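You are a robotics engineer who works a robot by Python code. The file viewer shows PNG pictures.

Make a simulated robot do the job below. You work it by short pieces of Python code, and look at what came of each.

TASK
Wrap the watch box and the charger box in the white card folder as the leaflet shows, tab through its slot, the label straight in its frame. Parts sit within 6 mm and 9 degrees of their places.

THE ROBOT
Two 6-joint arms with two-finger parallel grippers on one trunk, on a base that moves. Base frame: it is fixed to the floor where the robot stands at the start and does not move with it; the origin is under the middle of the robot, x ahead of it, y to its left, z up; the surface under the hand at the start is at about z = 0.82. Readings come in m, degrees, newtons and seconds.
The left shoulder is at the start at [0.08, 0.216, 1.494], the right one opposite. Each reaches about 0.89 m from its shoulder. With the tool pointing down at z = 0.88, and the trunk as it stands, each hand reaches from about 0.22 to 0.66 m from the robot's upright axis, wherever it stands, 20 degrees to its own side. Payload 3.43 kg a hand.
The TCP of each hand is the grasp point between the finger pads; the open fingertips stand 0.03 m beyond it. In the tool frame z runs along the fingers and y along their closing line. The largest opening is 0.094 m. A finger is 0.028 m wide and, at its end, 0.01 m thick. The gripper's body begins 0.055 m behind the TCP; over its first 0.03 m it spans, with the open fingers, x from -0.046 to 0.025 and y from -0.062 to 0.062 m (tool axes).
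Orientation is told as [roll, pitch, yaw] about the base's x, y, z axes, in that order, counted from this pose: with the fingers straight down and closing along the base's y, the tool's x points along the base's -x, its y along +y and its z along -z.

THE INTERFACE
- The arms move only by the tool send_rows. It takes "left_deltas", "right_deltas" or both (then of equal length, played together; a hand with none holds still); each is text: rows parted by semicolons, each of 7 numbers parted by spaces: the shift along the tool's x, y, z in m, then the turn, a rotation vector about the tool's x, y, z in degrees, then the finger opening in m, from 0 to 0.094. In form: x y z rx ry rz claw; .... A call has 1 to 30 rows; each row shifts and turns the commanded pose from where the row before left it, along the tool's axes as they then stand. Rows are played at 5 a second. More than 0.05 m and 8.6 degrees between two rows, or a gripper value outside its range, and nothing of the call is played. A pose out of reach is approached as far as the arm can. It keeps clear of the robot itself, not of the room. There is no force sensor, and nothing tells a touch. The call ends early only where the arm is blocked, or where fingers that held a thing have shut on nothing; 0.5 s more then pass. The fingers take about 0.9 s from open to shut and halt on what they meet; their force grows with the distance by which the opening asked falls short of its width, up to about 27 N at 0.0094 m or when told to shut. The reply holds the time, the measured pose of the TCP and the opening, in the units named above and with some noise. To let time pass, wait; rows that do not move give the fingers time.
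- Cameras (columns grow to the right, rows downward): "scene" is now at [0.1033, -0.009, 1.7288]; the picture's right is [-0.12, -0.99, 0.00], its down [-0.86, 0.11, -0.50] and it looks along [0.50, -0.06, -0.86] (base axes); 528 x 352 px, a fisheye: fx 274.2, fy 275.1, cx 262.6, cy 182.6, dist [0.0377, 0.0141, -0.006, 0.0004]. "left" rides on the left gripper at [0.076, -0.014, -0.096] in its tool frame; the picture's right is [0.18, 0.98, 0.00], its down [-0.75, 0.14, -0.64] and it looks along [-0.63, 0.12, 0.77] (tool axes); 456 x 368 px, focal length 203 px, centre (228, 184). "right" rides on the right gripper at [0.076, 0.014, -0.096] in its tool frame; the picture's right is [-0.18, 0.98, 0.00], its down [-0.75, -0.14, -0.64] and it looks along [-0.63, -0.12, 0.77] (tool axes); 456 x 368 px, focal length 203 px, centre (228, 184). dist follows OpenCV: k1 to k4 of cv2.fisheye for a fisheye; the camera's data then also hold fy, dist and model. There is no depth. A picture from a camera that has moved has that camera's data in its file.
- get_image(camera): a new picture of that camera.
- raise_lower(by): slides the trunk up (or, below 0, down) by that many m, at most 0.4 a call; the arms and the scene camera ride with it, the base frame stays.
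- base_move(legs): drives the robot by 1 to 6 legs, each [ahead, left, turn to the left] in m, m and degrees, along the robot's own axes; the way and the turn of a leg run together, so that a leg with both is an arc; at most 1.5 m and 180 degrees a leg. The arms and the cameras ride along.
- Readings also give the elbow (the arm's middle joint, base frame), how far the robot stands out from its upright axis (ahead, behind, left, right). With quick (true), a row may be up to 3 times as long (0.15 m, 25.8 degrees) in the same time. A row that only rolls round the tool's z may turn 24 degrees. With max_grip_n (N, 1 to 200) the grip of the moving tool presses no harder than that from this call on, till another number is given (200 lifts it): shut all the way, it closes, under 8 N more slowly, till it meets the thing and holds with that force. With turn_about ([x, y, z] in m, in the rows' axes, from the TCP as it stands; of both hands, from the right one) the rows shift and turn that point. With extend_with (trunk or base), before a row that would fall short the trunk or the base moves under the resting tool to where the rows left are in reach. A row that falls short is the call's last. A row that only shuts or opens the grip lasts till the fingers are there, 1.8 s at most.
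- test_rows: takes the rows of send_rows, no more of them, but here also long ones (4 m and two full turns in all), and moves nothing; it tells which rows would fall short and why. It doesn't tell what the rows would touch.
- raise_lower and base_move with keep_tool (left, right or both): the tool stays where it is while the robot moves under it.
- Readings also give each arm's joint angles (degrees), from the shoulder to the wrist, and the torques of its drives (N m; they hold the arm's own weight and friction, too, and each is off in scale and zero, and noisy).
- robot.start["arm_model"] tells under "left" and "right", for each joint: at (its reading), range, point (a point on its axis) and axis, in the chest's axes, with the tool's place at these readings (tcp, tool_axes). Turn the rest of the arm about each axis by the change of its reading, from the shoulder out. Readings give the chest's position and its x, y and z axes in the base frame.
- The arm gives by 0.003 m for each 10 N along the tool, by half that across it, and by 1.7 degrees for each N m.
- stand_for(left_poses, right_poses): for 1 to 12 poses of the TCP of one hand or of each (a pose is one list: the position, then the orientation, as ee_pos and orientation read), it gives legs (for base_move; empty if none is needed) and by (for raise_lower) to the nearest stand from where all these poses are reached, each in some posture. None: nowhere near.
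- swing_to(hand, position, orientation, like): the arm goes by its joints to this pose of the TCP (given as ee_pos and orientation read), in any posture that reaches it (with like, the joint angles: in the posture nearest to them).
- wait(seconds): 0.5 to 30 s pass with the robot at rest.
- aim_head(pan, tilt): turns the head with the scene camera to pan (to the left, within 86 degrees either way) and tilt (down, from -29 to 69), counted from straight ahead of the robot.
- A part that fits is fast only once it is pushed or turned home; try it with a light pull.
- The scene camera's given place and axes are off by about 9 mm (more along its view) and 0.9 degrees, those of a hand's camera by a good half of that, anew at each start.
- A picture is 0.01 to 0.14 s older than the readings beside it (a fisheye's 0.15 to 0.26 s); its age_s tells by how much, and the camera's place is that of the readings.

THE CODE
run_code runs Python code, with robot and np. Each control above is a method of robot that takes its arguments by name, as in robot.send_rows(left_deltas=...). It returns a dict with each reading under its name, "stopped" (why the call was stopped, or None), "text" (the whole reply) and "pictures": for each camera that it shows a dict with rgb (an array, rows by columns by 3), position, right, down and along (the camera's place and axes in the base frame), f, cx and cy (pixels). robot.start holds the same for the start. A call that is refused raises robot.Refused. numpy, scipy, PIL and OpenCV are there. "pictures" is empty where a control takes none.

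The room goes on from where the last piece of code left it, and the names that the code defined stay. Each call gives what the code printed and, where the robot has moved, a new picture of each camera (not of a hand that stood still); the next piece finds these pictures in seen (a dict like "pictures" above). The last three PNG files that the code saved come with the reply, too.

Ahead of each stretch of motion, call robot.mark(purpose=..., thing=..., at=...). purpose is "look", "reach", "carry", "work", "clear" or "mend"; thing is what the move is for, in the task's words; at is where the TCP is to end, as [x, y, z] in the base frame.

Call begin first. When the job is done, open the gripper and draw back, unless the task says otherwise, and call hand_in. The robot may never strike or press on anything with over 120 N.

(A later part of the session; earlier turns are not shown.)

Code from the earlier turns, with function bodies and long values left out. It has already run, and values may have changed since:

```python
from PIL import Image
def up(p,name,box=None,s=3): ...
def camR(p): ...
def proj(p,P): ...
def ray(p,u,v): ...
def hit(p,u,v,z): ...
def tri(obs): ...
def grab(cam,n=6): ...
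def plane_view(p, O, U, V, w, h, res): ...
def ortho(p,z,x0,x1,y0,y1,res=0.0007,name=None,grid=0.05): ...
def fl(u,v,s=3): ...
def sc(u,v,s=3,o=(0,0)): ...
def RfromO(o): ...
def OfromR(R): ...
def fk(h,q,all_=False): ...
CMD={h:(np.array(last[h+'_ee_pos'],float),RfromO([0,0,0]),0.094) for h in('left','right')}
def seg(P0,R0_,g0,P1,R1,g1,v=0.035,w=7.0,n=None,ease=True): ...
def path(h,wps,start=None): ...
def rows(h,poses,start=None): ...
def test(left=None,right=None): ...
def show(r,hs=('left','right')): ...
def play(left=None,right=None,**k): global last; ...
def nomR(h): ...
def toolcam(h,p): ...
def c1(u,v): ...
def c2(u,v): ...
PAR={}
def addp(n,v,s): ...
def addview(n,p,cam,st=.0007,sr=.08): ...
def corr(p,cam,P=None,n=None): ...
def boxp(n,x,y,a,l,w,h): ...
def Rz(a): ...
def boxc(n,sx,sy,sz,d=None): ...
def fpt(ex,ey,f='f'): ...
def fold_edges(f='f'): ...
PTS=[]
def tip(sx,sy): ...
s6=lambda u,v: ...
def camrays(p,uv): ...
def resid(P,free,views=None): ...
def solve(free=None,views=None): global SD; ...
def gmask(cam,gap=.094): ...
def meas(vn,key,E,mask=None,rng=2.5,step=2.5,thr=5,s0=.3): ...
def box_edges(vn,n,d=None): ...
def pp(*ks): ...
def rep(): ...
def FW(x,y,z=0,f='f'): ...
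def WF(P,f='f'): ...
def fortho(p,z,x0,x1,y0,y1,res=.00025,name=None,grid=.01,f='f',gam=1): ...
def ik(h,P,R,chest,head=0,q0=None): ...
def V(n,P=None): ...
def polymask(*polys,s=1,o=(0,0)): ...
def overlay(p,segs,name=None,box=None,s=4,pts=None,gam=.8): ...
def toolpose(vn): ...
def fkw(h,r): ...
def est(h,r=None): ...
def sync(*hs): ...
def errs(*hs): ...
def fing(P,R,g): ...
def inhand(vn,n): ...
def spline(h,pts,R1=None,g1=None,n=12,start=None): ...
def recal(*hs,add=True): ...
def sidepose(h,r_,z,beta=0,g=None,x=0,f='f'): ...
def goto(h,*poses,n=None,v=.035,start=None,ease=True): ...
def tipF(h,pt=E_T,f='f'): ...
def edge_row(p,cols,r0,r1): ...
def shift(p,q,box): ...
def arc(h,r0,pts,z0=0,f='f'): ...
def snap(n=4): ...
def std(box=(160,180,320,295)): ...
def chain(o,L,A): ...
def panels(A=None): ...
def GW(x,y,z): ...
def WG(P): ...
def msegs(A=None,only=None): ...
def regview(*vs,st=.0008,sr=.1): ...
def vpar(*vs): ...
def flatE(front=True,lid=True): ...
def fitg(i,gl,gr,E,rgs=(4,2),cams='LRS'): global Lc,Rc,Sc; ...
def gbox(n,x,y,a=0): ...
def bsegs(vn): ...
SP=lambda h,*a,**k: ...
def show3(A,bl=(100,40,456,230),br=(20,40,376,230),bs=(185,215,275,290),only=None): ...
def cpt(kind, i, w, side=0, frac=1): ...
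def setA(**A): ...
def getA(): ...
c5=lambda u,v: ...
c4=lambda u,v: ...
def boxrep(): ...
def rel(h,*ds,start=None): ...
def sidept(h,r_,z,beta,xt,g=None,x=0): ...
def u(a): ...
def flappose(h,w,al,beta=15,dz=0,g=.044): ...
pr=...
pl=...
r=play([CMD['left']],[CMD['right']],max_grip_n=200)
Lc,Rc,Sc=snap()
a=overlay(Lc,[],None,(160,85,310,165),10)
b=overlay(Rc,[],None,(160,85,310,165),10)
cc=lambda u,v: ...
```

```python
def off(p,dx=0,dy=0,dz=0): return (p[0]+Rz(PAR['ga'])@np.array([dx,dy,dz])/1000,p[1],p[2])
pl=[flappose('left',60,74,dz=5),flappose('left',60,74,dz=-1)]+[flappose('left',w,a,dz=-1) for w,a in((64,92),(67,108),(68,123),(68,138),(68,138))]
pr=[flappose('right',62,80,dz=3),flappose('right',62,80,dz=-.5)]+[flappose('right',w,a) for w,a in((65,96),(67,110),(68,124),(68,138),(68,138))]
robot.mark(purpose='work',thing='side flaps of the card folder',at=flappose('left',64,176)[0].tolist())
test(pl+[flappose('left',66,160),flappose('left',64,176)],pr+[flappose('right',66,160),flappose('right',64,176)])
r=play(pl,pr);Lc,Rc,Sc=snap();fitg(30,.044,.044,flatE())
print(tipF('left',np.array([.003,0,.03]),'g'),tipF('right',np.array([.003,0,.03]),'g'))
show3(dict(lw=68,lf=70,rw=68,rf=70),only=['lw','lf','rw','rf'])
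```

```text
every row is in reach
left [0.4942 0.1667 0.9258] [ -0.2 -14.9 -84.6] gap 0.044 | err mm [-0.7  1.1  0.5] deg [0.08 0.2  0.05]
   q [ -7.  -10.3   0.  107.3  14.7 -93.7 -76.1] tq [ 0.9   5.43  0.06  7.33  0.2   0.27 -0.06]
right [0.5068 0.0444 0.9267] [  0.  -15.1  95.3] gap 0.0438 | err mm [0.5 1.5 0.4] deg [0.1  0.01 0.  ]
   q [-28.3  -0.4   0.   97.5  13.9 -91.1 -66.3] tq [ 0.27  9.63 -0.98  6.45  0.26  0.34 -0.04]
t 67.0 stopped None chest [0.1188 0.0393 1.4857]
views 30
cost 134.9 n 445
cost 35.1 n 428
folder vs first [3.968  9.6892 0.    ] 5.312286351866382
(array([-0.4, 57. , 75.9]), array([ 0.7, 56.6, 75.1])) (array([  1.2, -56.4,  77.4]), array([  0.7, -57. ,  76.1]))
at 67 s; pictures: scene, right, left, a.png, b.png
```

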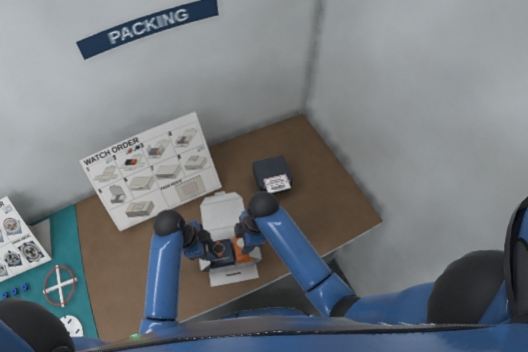

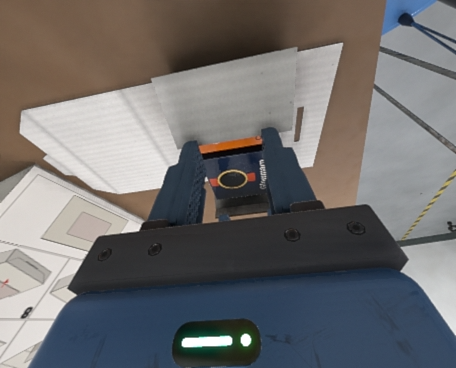

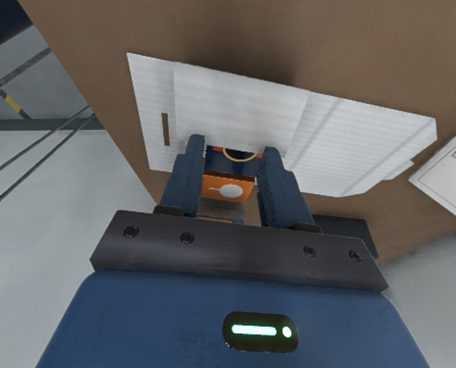

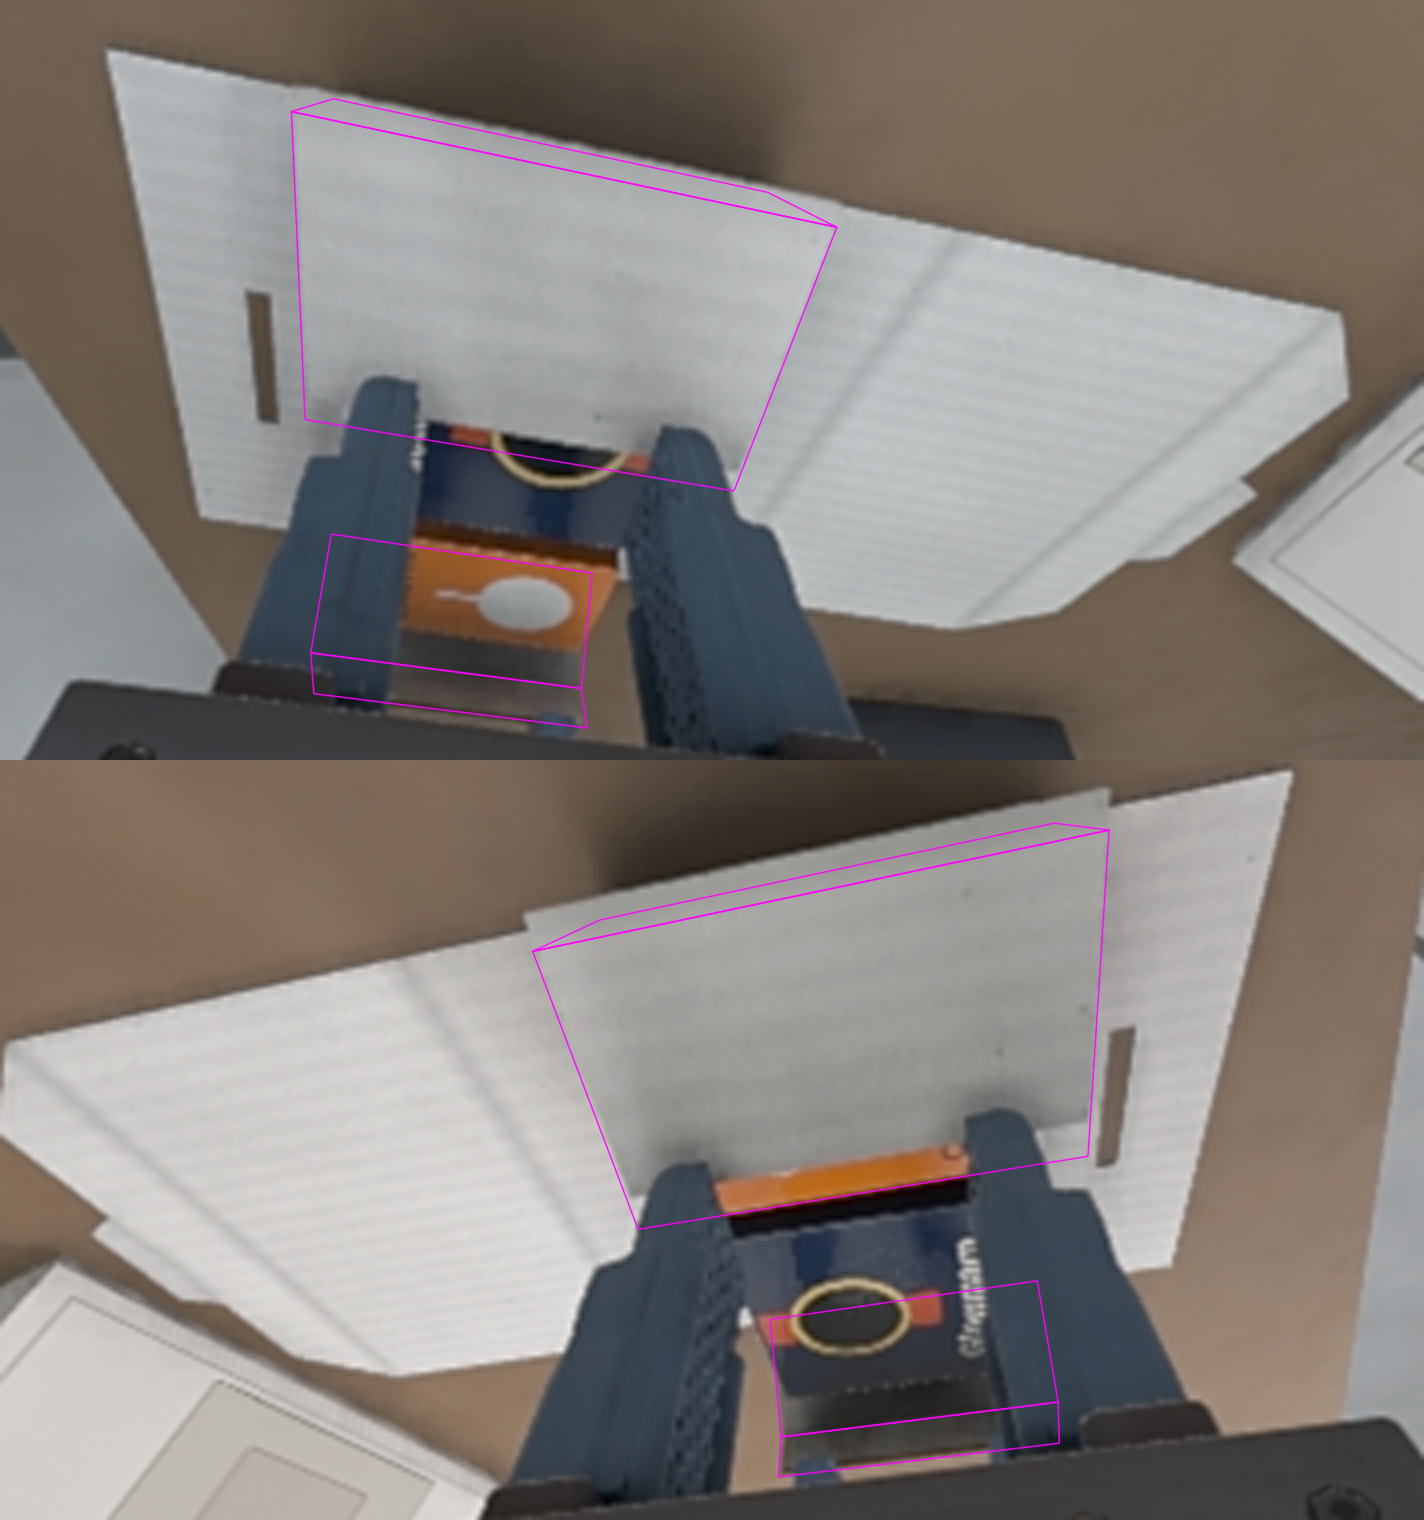

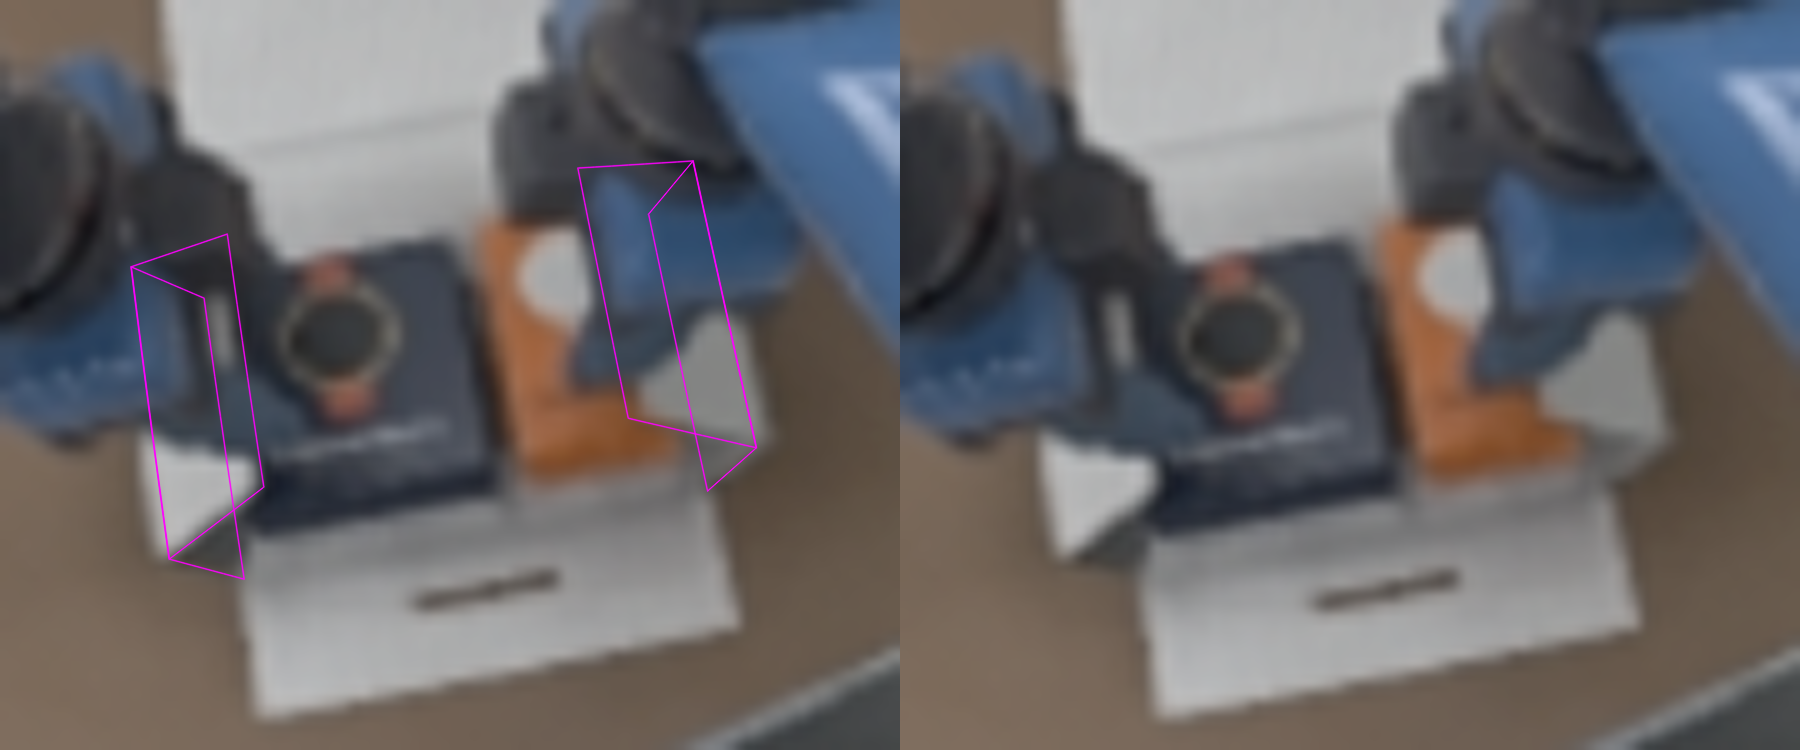

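```python
pl=[flappose('left',68,152,dz=-1),flappose('left',68,164,dz=-1),sidept('left',53.5,47,15,14,x=1),sidept('left',54,43.3,15,14,x=1)]
pr=[flappose('right',69,152,dz=-1),flappose('right',69,164,dz=-1),sidept('right',53,46.5,15,14,x=1),sidept('right',53.5,42.3,15,14,x=1)]
r=play(pl+pl[-1:],pr);print(tipF('left',np.array([.014,0,.03]),'g'),tipF('right',np.array([.014,0,.03]),'g'))
Lc,Rc,Sc=snap();fitg(31,.044,.044,flatE())
show3(dict(lw=64,lf=112,rw=62,rf=114),(100,0,456,190),(20,0,376,190),only=['lw','lf','rw','rf'])
```

```text
left [0.4958 0.1536 0.8977] [ -0.1 -15.  -84.6] gap 0.044 | err mm [-0.6  1.1  1.4] deg [-0.01  0.1   0.06]
   q [ -9.4  -9.5   0.  101.5  14.6 -88.2 -75. ] tq [ 0.53  4.95  0.23  7.19  0.1   0.1  -0.02]
right [0.5038 0.0578 0.8968] [ -0.1 -15.2  95.4] gap 0.0438 | err mm [-1.5  0.8  1.5] deg [ 0.21 -0.08  0.06]
   q [-30.3   0.6   0.   91.1  13.8 -85.2 -65.7] tq [ 1.34  7.31 -1.1   5.79 -0.3   0.11 -0.13]
t 68.2 stopped None chest [0.118  0.0402 1.4857]
(array([ 0.3, 54.8, 45.2]), array([ 1. , 54. , 43.3])) (array([  0. , -52.6,  44.8]), array([  1. , -53.5,  42.3]))
views 31
cost 141.2 n 449
cost 37.0 n 428
folder vs first [3.969  9.8092 0.    ] 5.253106301928059
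at 68 s; pictures: scene, right, left, a.png, b.png
```

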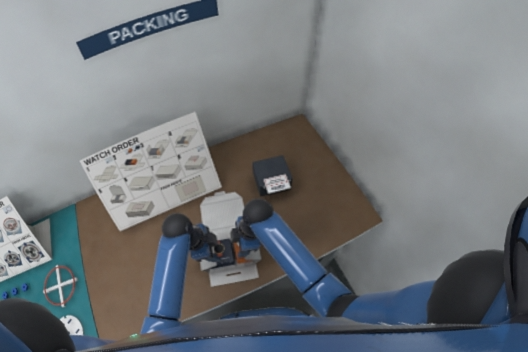

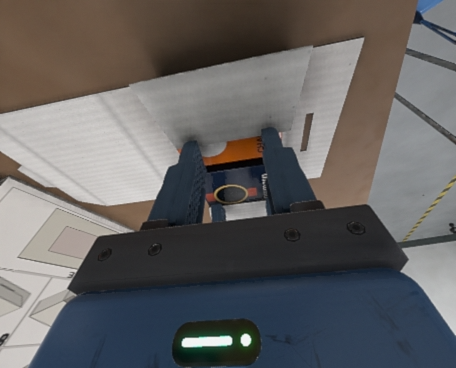

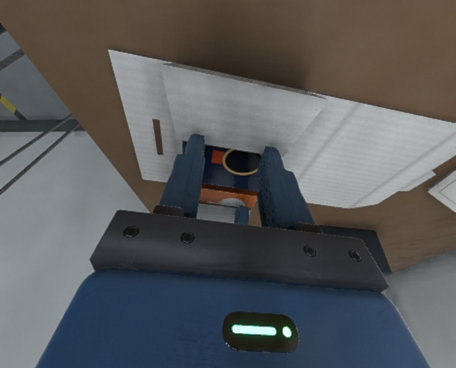

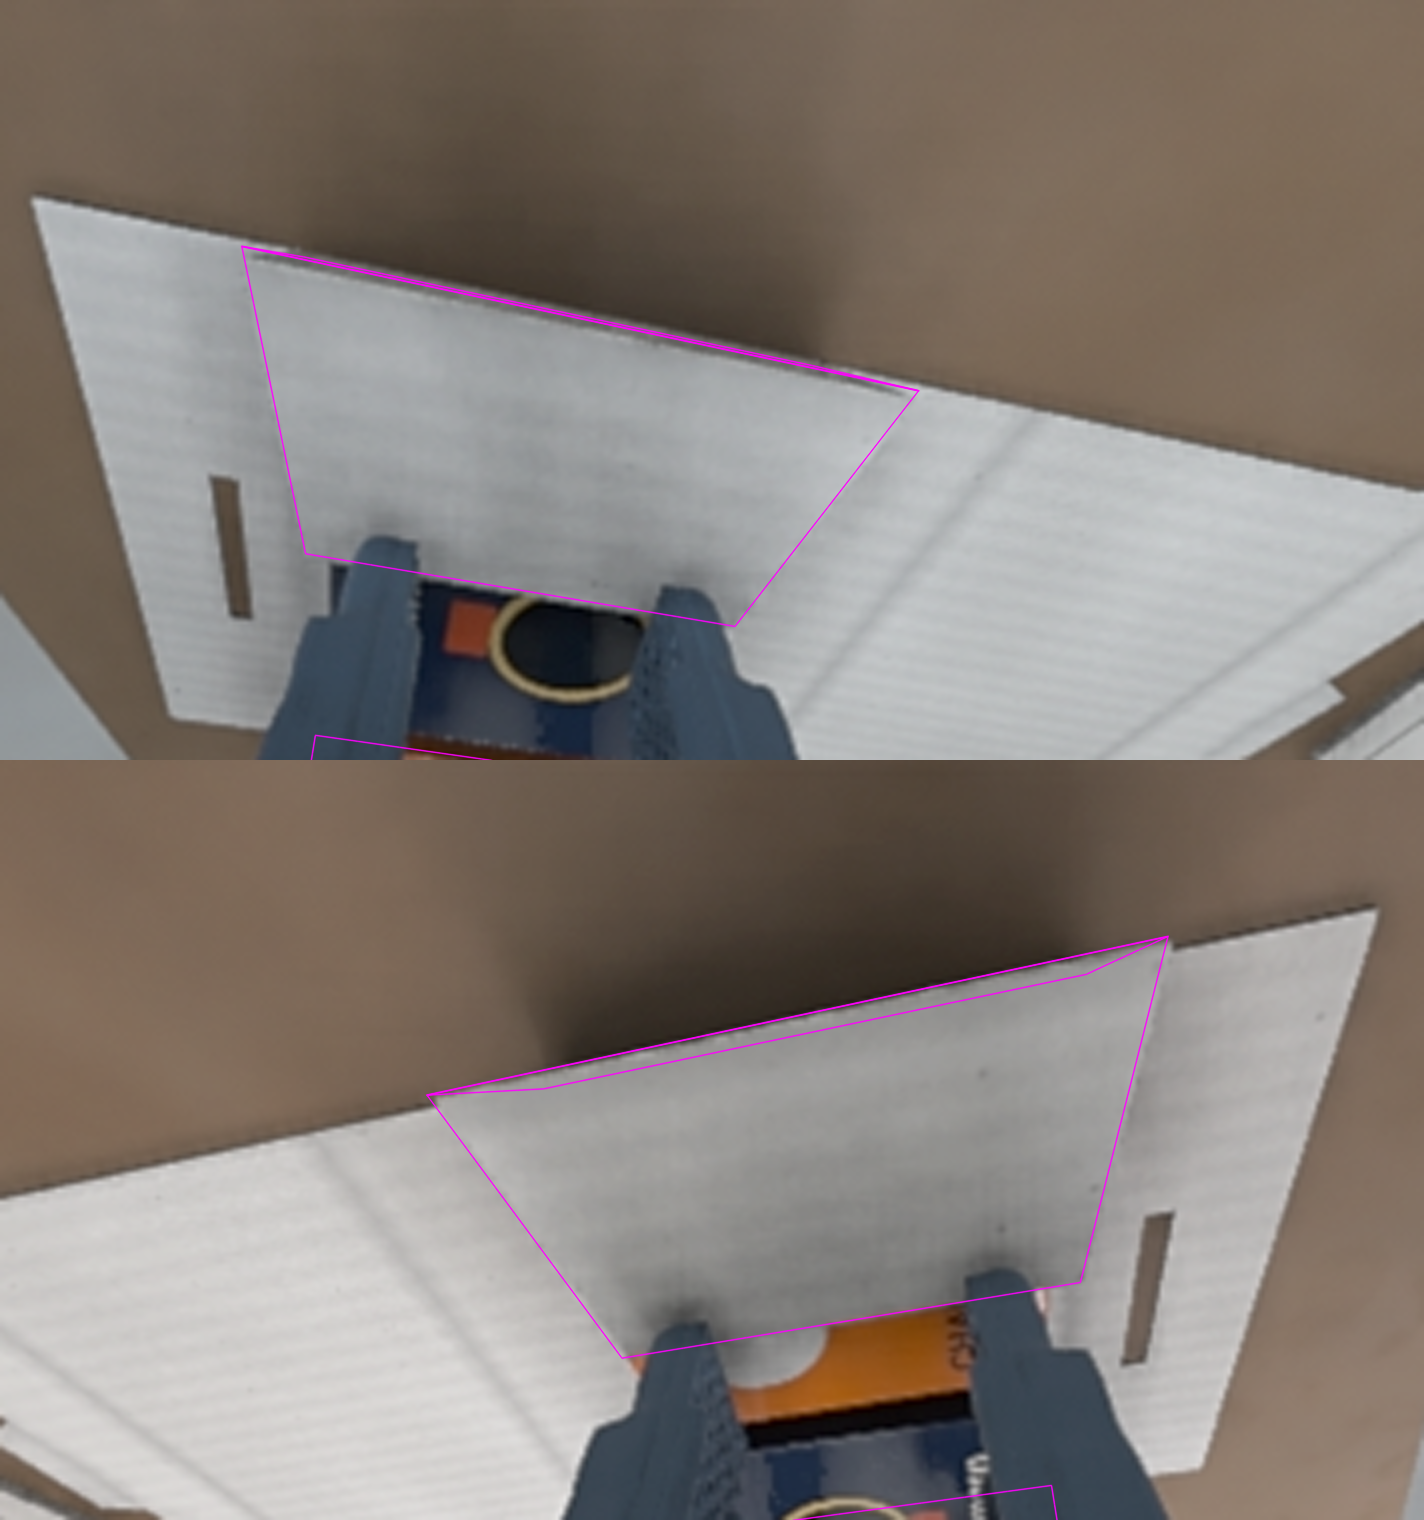

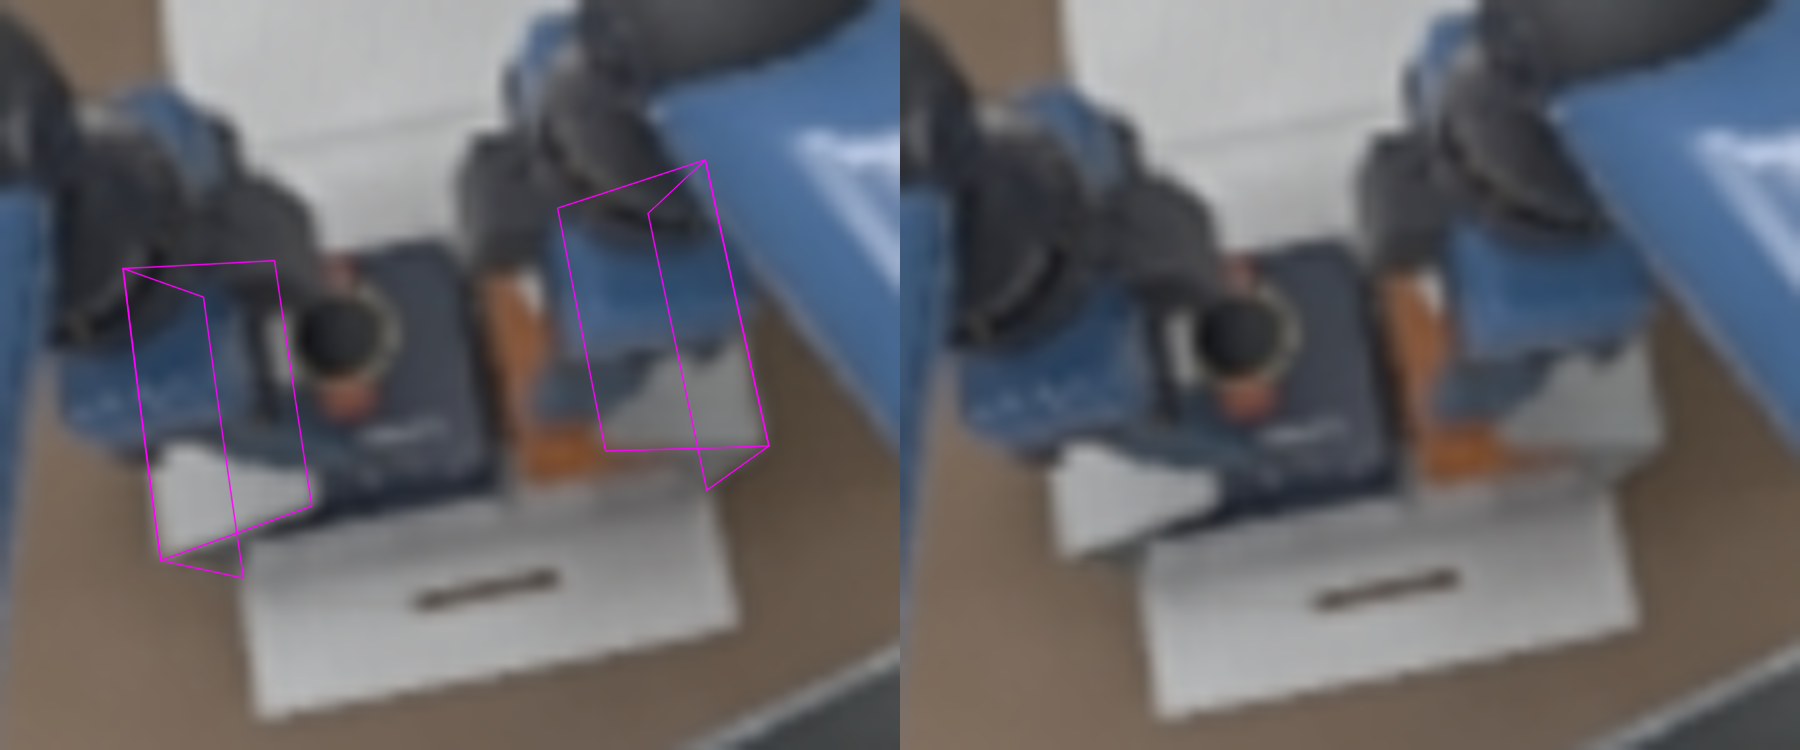

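```python
last=robot.wait(seconds=12)
s4=lambda u,v:sc(u,v,4,(40,60))
BR,e=tri([(V('L30'),*sc(1233,560,4,(100,40))),(V('S4'),*sc(635,491)) if 0 else (V('S1'),*sc(635,491)),(V('L26'),*sc(1108,612,4,(100,40))),(V('R25'),*sc(52,1387-760,4,(20,40)))]);print(WG(BR),e)
TRc,e=tri([(V('S4'),*s4(584,57)),(V('S1'),*sc(561,277)),(V('L2'),*sc(726,452,2)),(V('L3'),405.5,212)]);print(WG(TRc),e)
BL,e=tri([(V('S4'),*s4(241,616)),(V('S1'),*sc(351,613)),(V('L0'),*fl(237,635))]);print(WG(BL),e)
ul=(BL-BR)/np.linalg.norm(BL-BR);vl=(TRc-BR);vl-=ul*(vl@ul);vl/=np.linalg.norm(vl);nl=np.cross(vl,ul);print(nl)
def gboxes(h,g):
    s=1 if h=='left' else -1;g=max(g,0);B=[((-.046,.027),(-max(.055,g/2+.016),max(.055,g/2+.016)),(-.115,-.055)),((-.042,.042),(-.042,.042),(-.25,-.115)),((.06,.10),(-.014*s-.018,-.014*s+.018),(-.125,-.082)),((.025,.08),(-.014*s-.012,-.014*s+.016),(-.135,-.105))]
    for t in(1,-1): B+=[((-.014,.014),tuple(sorted((t*g/2,t*(g/2+.01)))),(.003,.03)),((-.015,.015),tuple(sorted((t*(g/2-.002),t*(g/2+.015)))),(-.055,.003))]
    return np.array(B)
def gcloud(h,pose,n=6):
    out=[]
    for b in gboxes(h,pose[2]):
        G=np.stack(np.meshgrid(*[np.linspace(*a,n) for a in b]),-1).reshape(-1,3);out.append(G)
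    return np.vstack(out)@pose[1].T+pose[0]
def dbox(X,b):
    d=np.maximum(b[:,0]-X,X-b[:,1]);return (np.linalg.norm(np.clip(d,0,None),axis=1)+np.minimum(d.max(1),0)).min()
def handgap(pl_,pr_):
    a=(gcloud('left',pl_)-pr_[0])@pr_[1];b=(gcloud('right',pr_)-pl_[0])@pl_[1]
    return round(1000*min([dbox(a,x) for x in gboxes('right',pr_[2])]+[dbox(b,x) for x in gboxes('left',pl_[2])]))
def leafgap(h,p): return round(1000*dbox((gcloud(h,p)-BR)@np.array([ul,vl,nl]).T,np.array([(0,.43),(0,.32),(-.01,0)])))
def chk(pl_=None,pr_=None):
    pl_=pl_ or[CMD['left']];pr_=pr_ or[CMD['right']];n=max(len(pl_),len(pr_));pl_=pl_+pl_[-1:]*(n-len(pl_));pr_=pr_+pr_[-1:]*(n-len(pr_))
    print('hand gap',[handgap(a,b) for a,b in zip(pl_,pr_)]);print('leaflet',[leafgap('left',a) for a in pl_]);print('lowest',[[round(WG(min(gcloud(h,a,2),key=lambda x:x[2]))[2]) for a in ps] for h,ps in(('left',pl_),('right',pr_))])
def xpose(x,y,z,beta,xt,g,yaw=0,yt=0):
    R=RfromO([0,-beta,np.degrees(PAR['ga'])+yaw]);return (GW(x,y,z)-R@[xt/1000,yt/1000,.03],R,g)
A0=xpose(236,-44,0,7,14,.004);B0=xpose(-101,-42,0,-1,-14,.044);chk([A0],[B0])
print(ik('left',A0[0],A0[1],np.array([.12,.04,1.435])),ik('right',B0[0],B0[1],np.array([.12,.04,1.435])))
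for uv in((1001,858),(695,1100)): print('table edge',WG(hit(V('R0'),*fl(*uv),.82)))
```

```text
[260.8424 -10.9052   3.3085] [array([-1.2, -0.4]), array([-0.2,  0.1]), array([-0. , -0.5]), array([-2. ,  1.2])]
[406.2354  27.0187 264.7646] [array([-0. ,  0.6]), array([-0.1, -0.2]), array([-0.5, -0.2]), array([-0.2,  1.3])]
[148.9286 386.8507  13.9337] [array([ 0.3, -0.2]), array([-0.4, -0.2]), array([ 0.2, -0.9])]
[-0.8051 -0.3222  0.4981]
hand gap [198]
leaflet [18]
lowest [[0], [0]]
(array([-18.4,  39.1,   0. ,  35. ,  -3. , -67.8,  24.7]), 0.0) (array([-49.7,  -9. ,   0. , 102.8,   0.7, -94.5,  44.5]), 0.0)
table edge [  -6.1766 -563.6552   -0.4322]
table edge [ -52.8728 -378.377    -0.4322]
at 80 s; pictures: scene
```

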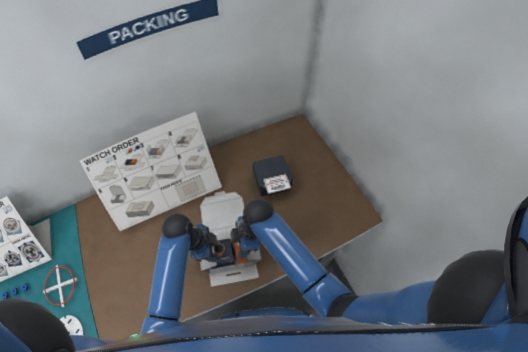

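```python
A0=xpose(236,-42.5,56,7,14,.014);B0=xpose(-102,-42,56,-1,-14,.044)
pl=[sidept('left',*a,x=1) for a in((58,58,15,14),(70,80,14,14),(82,98,12,14))]
pr=[sidept('right',*a,x=1) for a in((58,58,15,14),(70,80,14,14),(82,98,12,14))]
robot.mark(purpose='clear',thing='side flaps of the card folder',at=pl[-1][0].tolist())
r=play(pl,pr);Lc,Rc,Sc=snap()
pl=spline('left',[GW(130,20,128),A0[0]],A0[1],.014,n=14);pr=spline('right',[GW(-80,-62,124),B0[0]],B0[1],.044,n=14)
chk(pl,pr);test(pl,pr)
fitg(32,.044,.044,flatE())
show3(dict(lw=60,lf=62,rw=62,rf=62),(100,0,456,190),(20,0,376,190),only=['lw','lf','rw','rf'])
```

```text
left [0.4948 0.1796 0.9535] [  0.  -12.1 -84.7] gap 0.044 | err mm [0.8 0.7 2.8] deg [-0.1  -0.01  0.05]
   q [ -6.4  -9.9   0.  112.4  11.9 -99.8 -75.7] tq [ 0.01  6.17  0.21  7.08  0.11  0.19 -0.05]
right [0.5083 0.0317 0.9516] [  0.2 -12.1  95.3] gap 0.0438 | err mm [0.6 1.3 0.9] deg [0.08 0.2  0.09]
   q [-27.9  -0.2   0.  102.4  11.3 -97.4 -65.7] tq [ 0.11  9.81 -0.47  6.83  0.3   0.12 -0.1 ]
t 81.4 stopped None chest [0.1203 0.0409 1.4841]
views 32
hand gap [68, 57, 50, 49, 58, 81, 106, 126, 136, 145, 157, 170, 184, 199]
leaflet [221, 213, 203, 190, 172, 152, 130, 108, 88, 70, 56, 45, 37, 32]
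lowest [[99, 100, 101, 102, 101, 100, 96, 91, 84, 77, 71, 65, 60, 56], [99, 100, 101, 102, 102, 100, 96, 91, 84, 77, 71, 65, 60, 56]]
every row is in reach
cost 140.3 n 387
cost 41.5 n 375
folder vs first [3.9766 9.7912 0.    ] 5.224056581032223
at 81 s; pictures: scene, right, left, a.png, b.png
```

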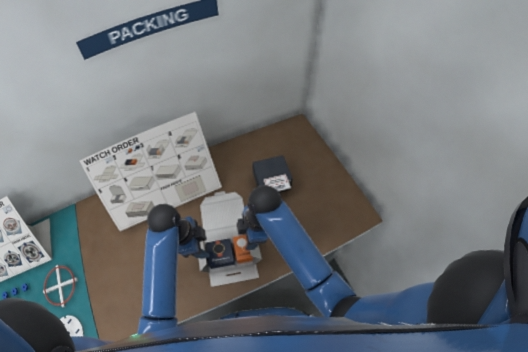

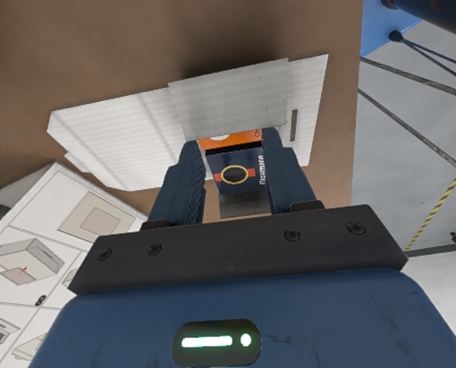

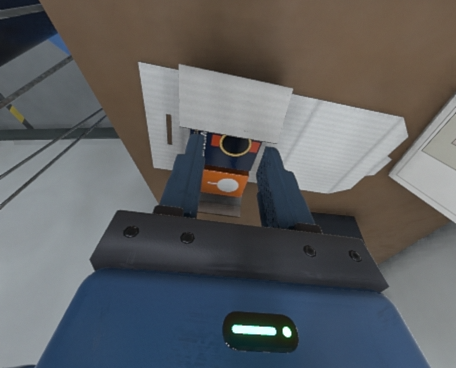

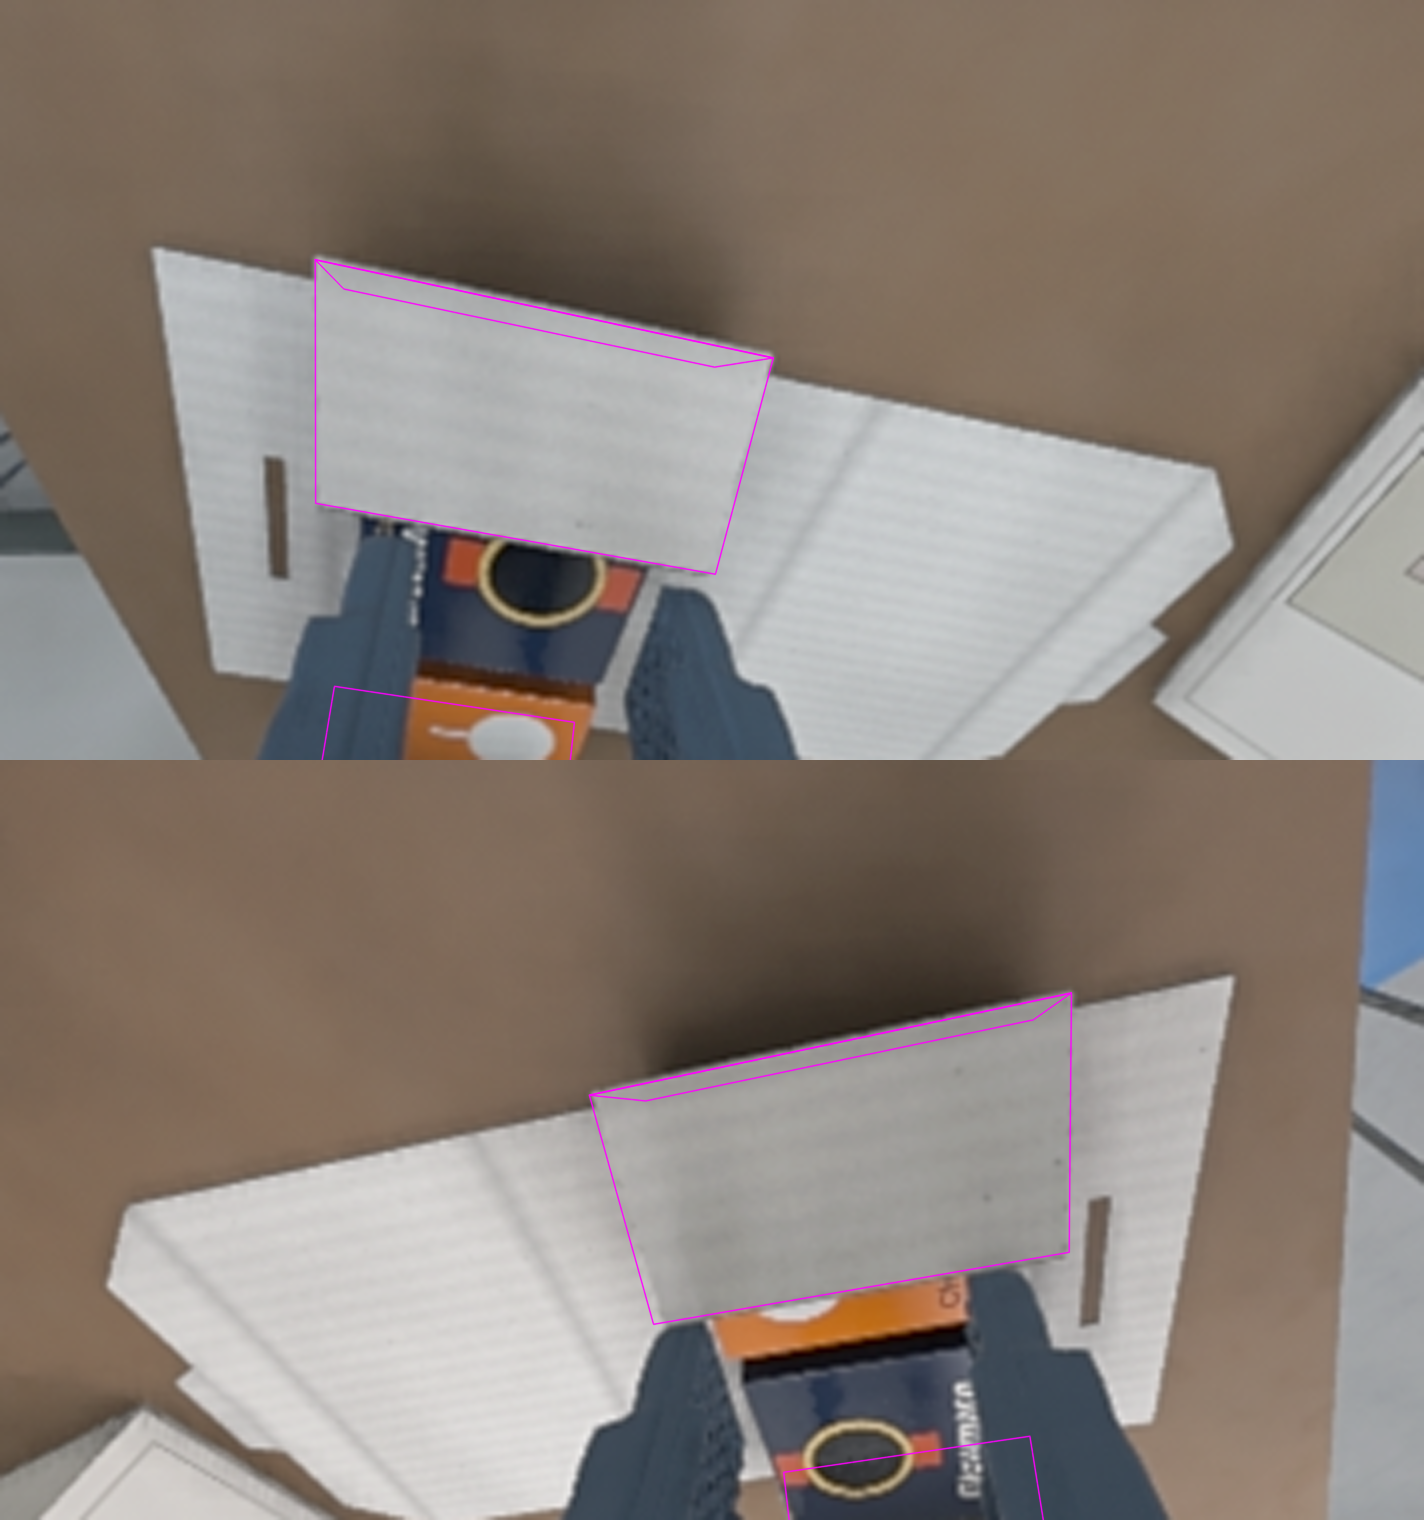

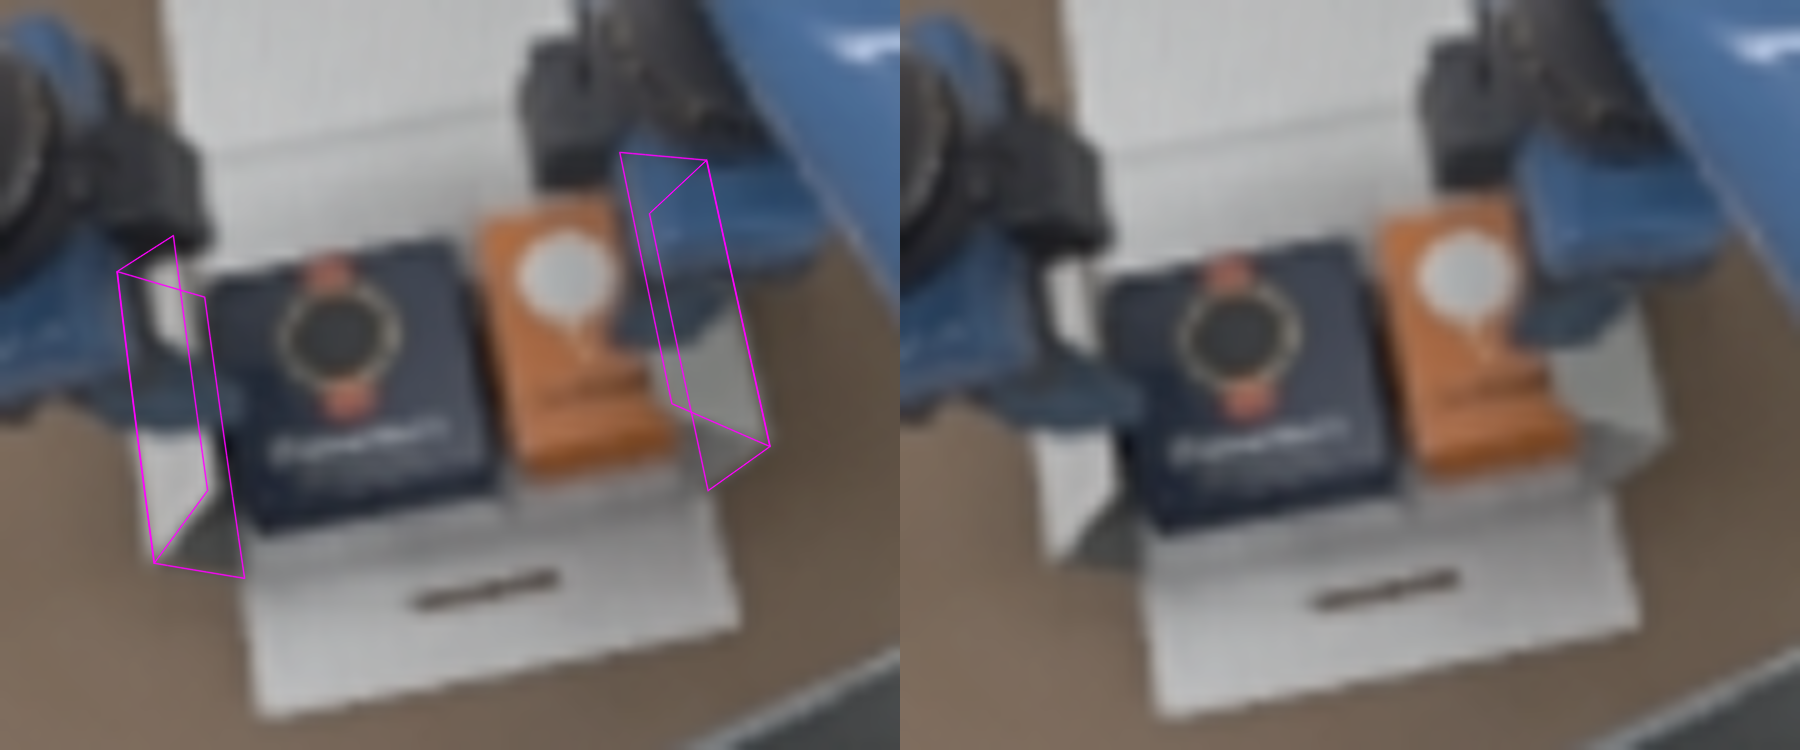

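```python
setA(lw=60,lf=62.5,rw=62,rf=62.5)
robot.mark(purpose='reach',thing='front wall and lid of the card folder',at=off(B0,dz=-50)[0].tolist())
r=play(pl+pl[-1:],pr);recal('left','right')
Lc,Rc,Sc=snap();fitg(33,.014,.044,flatE(),cams='LR')
H_T=np.array([.014,0,.03]);E_T=np.array([-.014,0,.03])
print(tipF('left',H_T,'g'),tipF('right',E_T,'g'))
def vtip(v,pt):
    P,R=toolpose(v);return WG(P+R@pt).round(1)
print(vtip('L33',H_T),vtip('R33',E_T))
show3({},(50,0,406,230),(50,0,406,230))
```

```text
left [0.7497 0.0849 0.9084] [-0.2 -7.1  5.2] gap 0.0137 | err mm [0.8 0.1 0.5] deg [-0.19 -0.12 -0.08]
   q [-18.   37.5   0.   39.7  -2.8 -70.5  24.2] tq [ 0.52 18.54  0.12  7.08 -0.05  0.17 -0.08]
right [0.3866 0.0522 0.9074] [0.1 0.8 5.3] gap 0.0438 | err mm [-2.1  0.1  0.7] deg [ 0.12 -0.19  0.05]
   q [-50.2  -9.3   0.  104.3   0.7 -95.6  44.8] tq [ 1.16  6.07 -0.91  7.13  0.18  0.22 -0.08]
t 84.8 stopped None chest [0.12   0.0408 1.4841]
left recal [ 0.1 -0.1  0.3] [-0.02 -0.03 -0.01] act-cmd mm [[-0.4, 0.4, -0.2], [-0.6, 0.8, -0.1], [0.9, -0.3, 0.8]]
right recal [-0.2 -0.   0.1] [ 0.02 -0.01  0.01] act-cmd mm [[0.8, 0.6, 1.1], [-2.2, -0.6, 0.2], [-1.3, 0.2, 0.5]]
views 33
cost 14.4 n 182
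cost 5.4 n 183
folder vs first [3.5965 8.7045 0.    ] 5.3067943094360315
(array([237.4, -42.2,  57. ]), array([236.5, -41.7,  56.3])) (array([-103.1,  -40.5,   56.7]), array([-101.9,  -40.8,   56.1]))
[237.9 -43.1  58.1] [-102.6  -41.4   57. ]
at 85 s; pictures: scene, right, left, a.png, b.png
```

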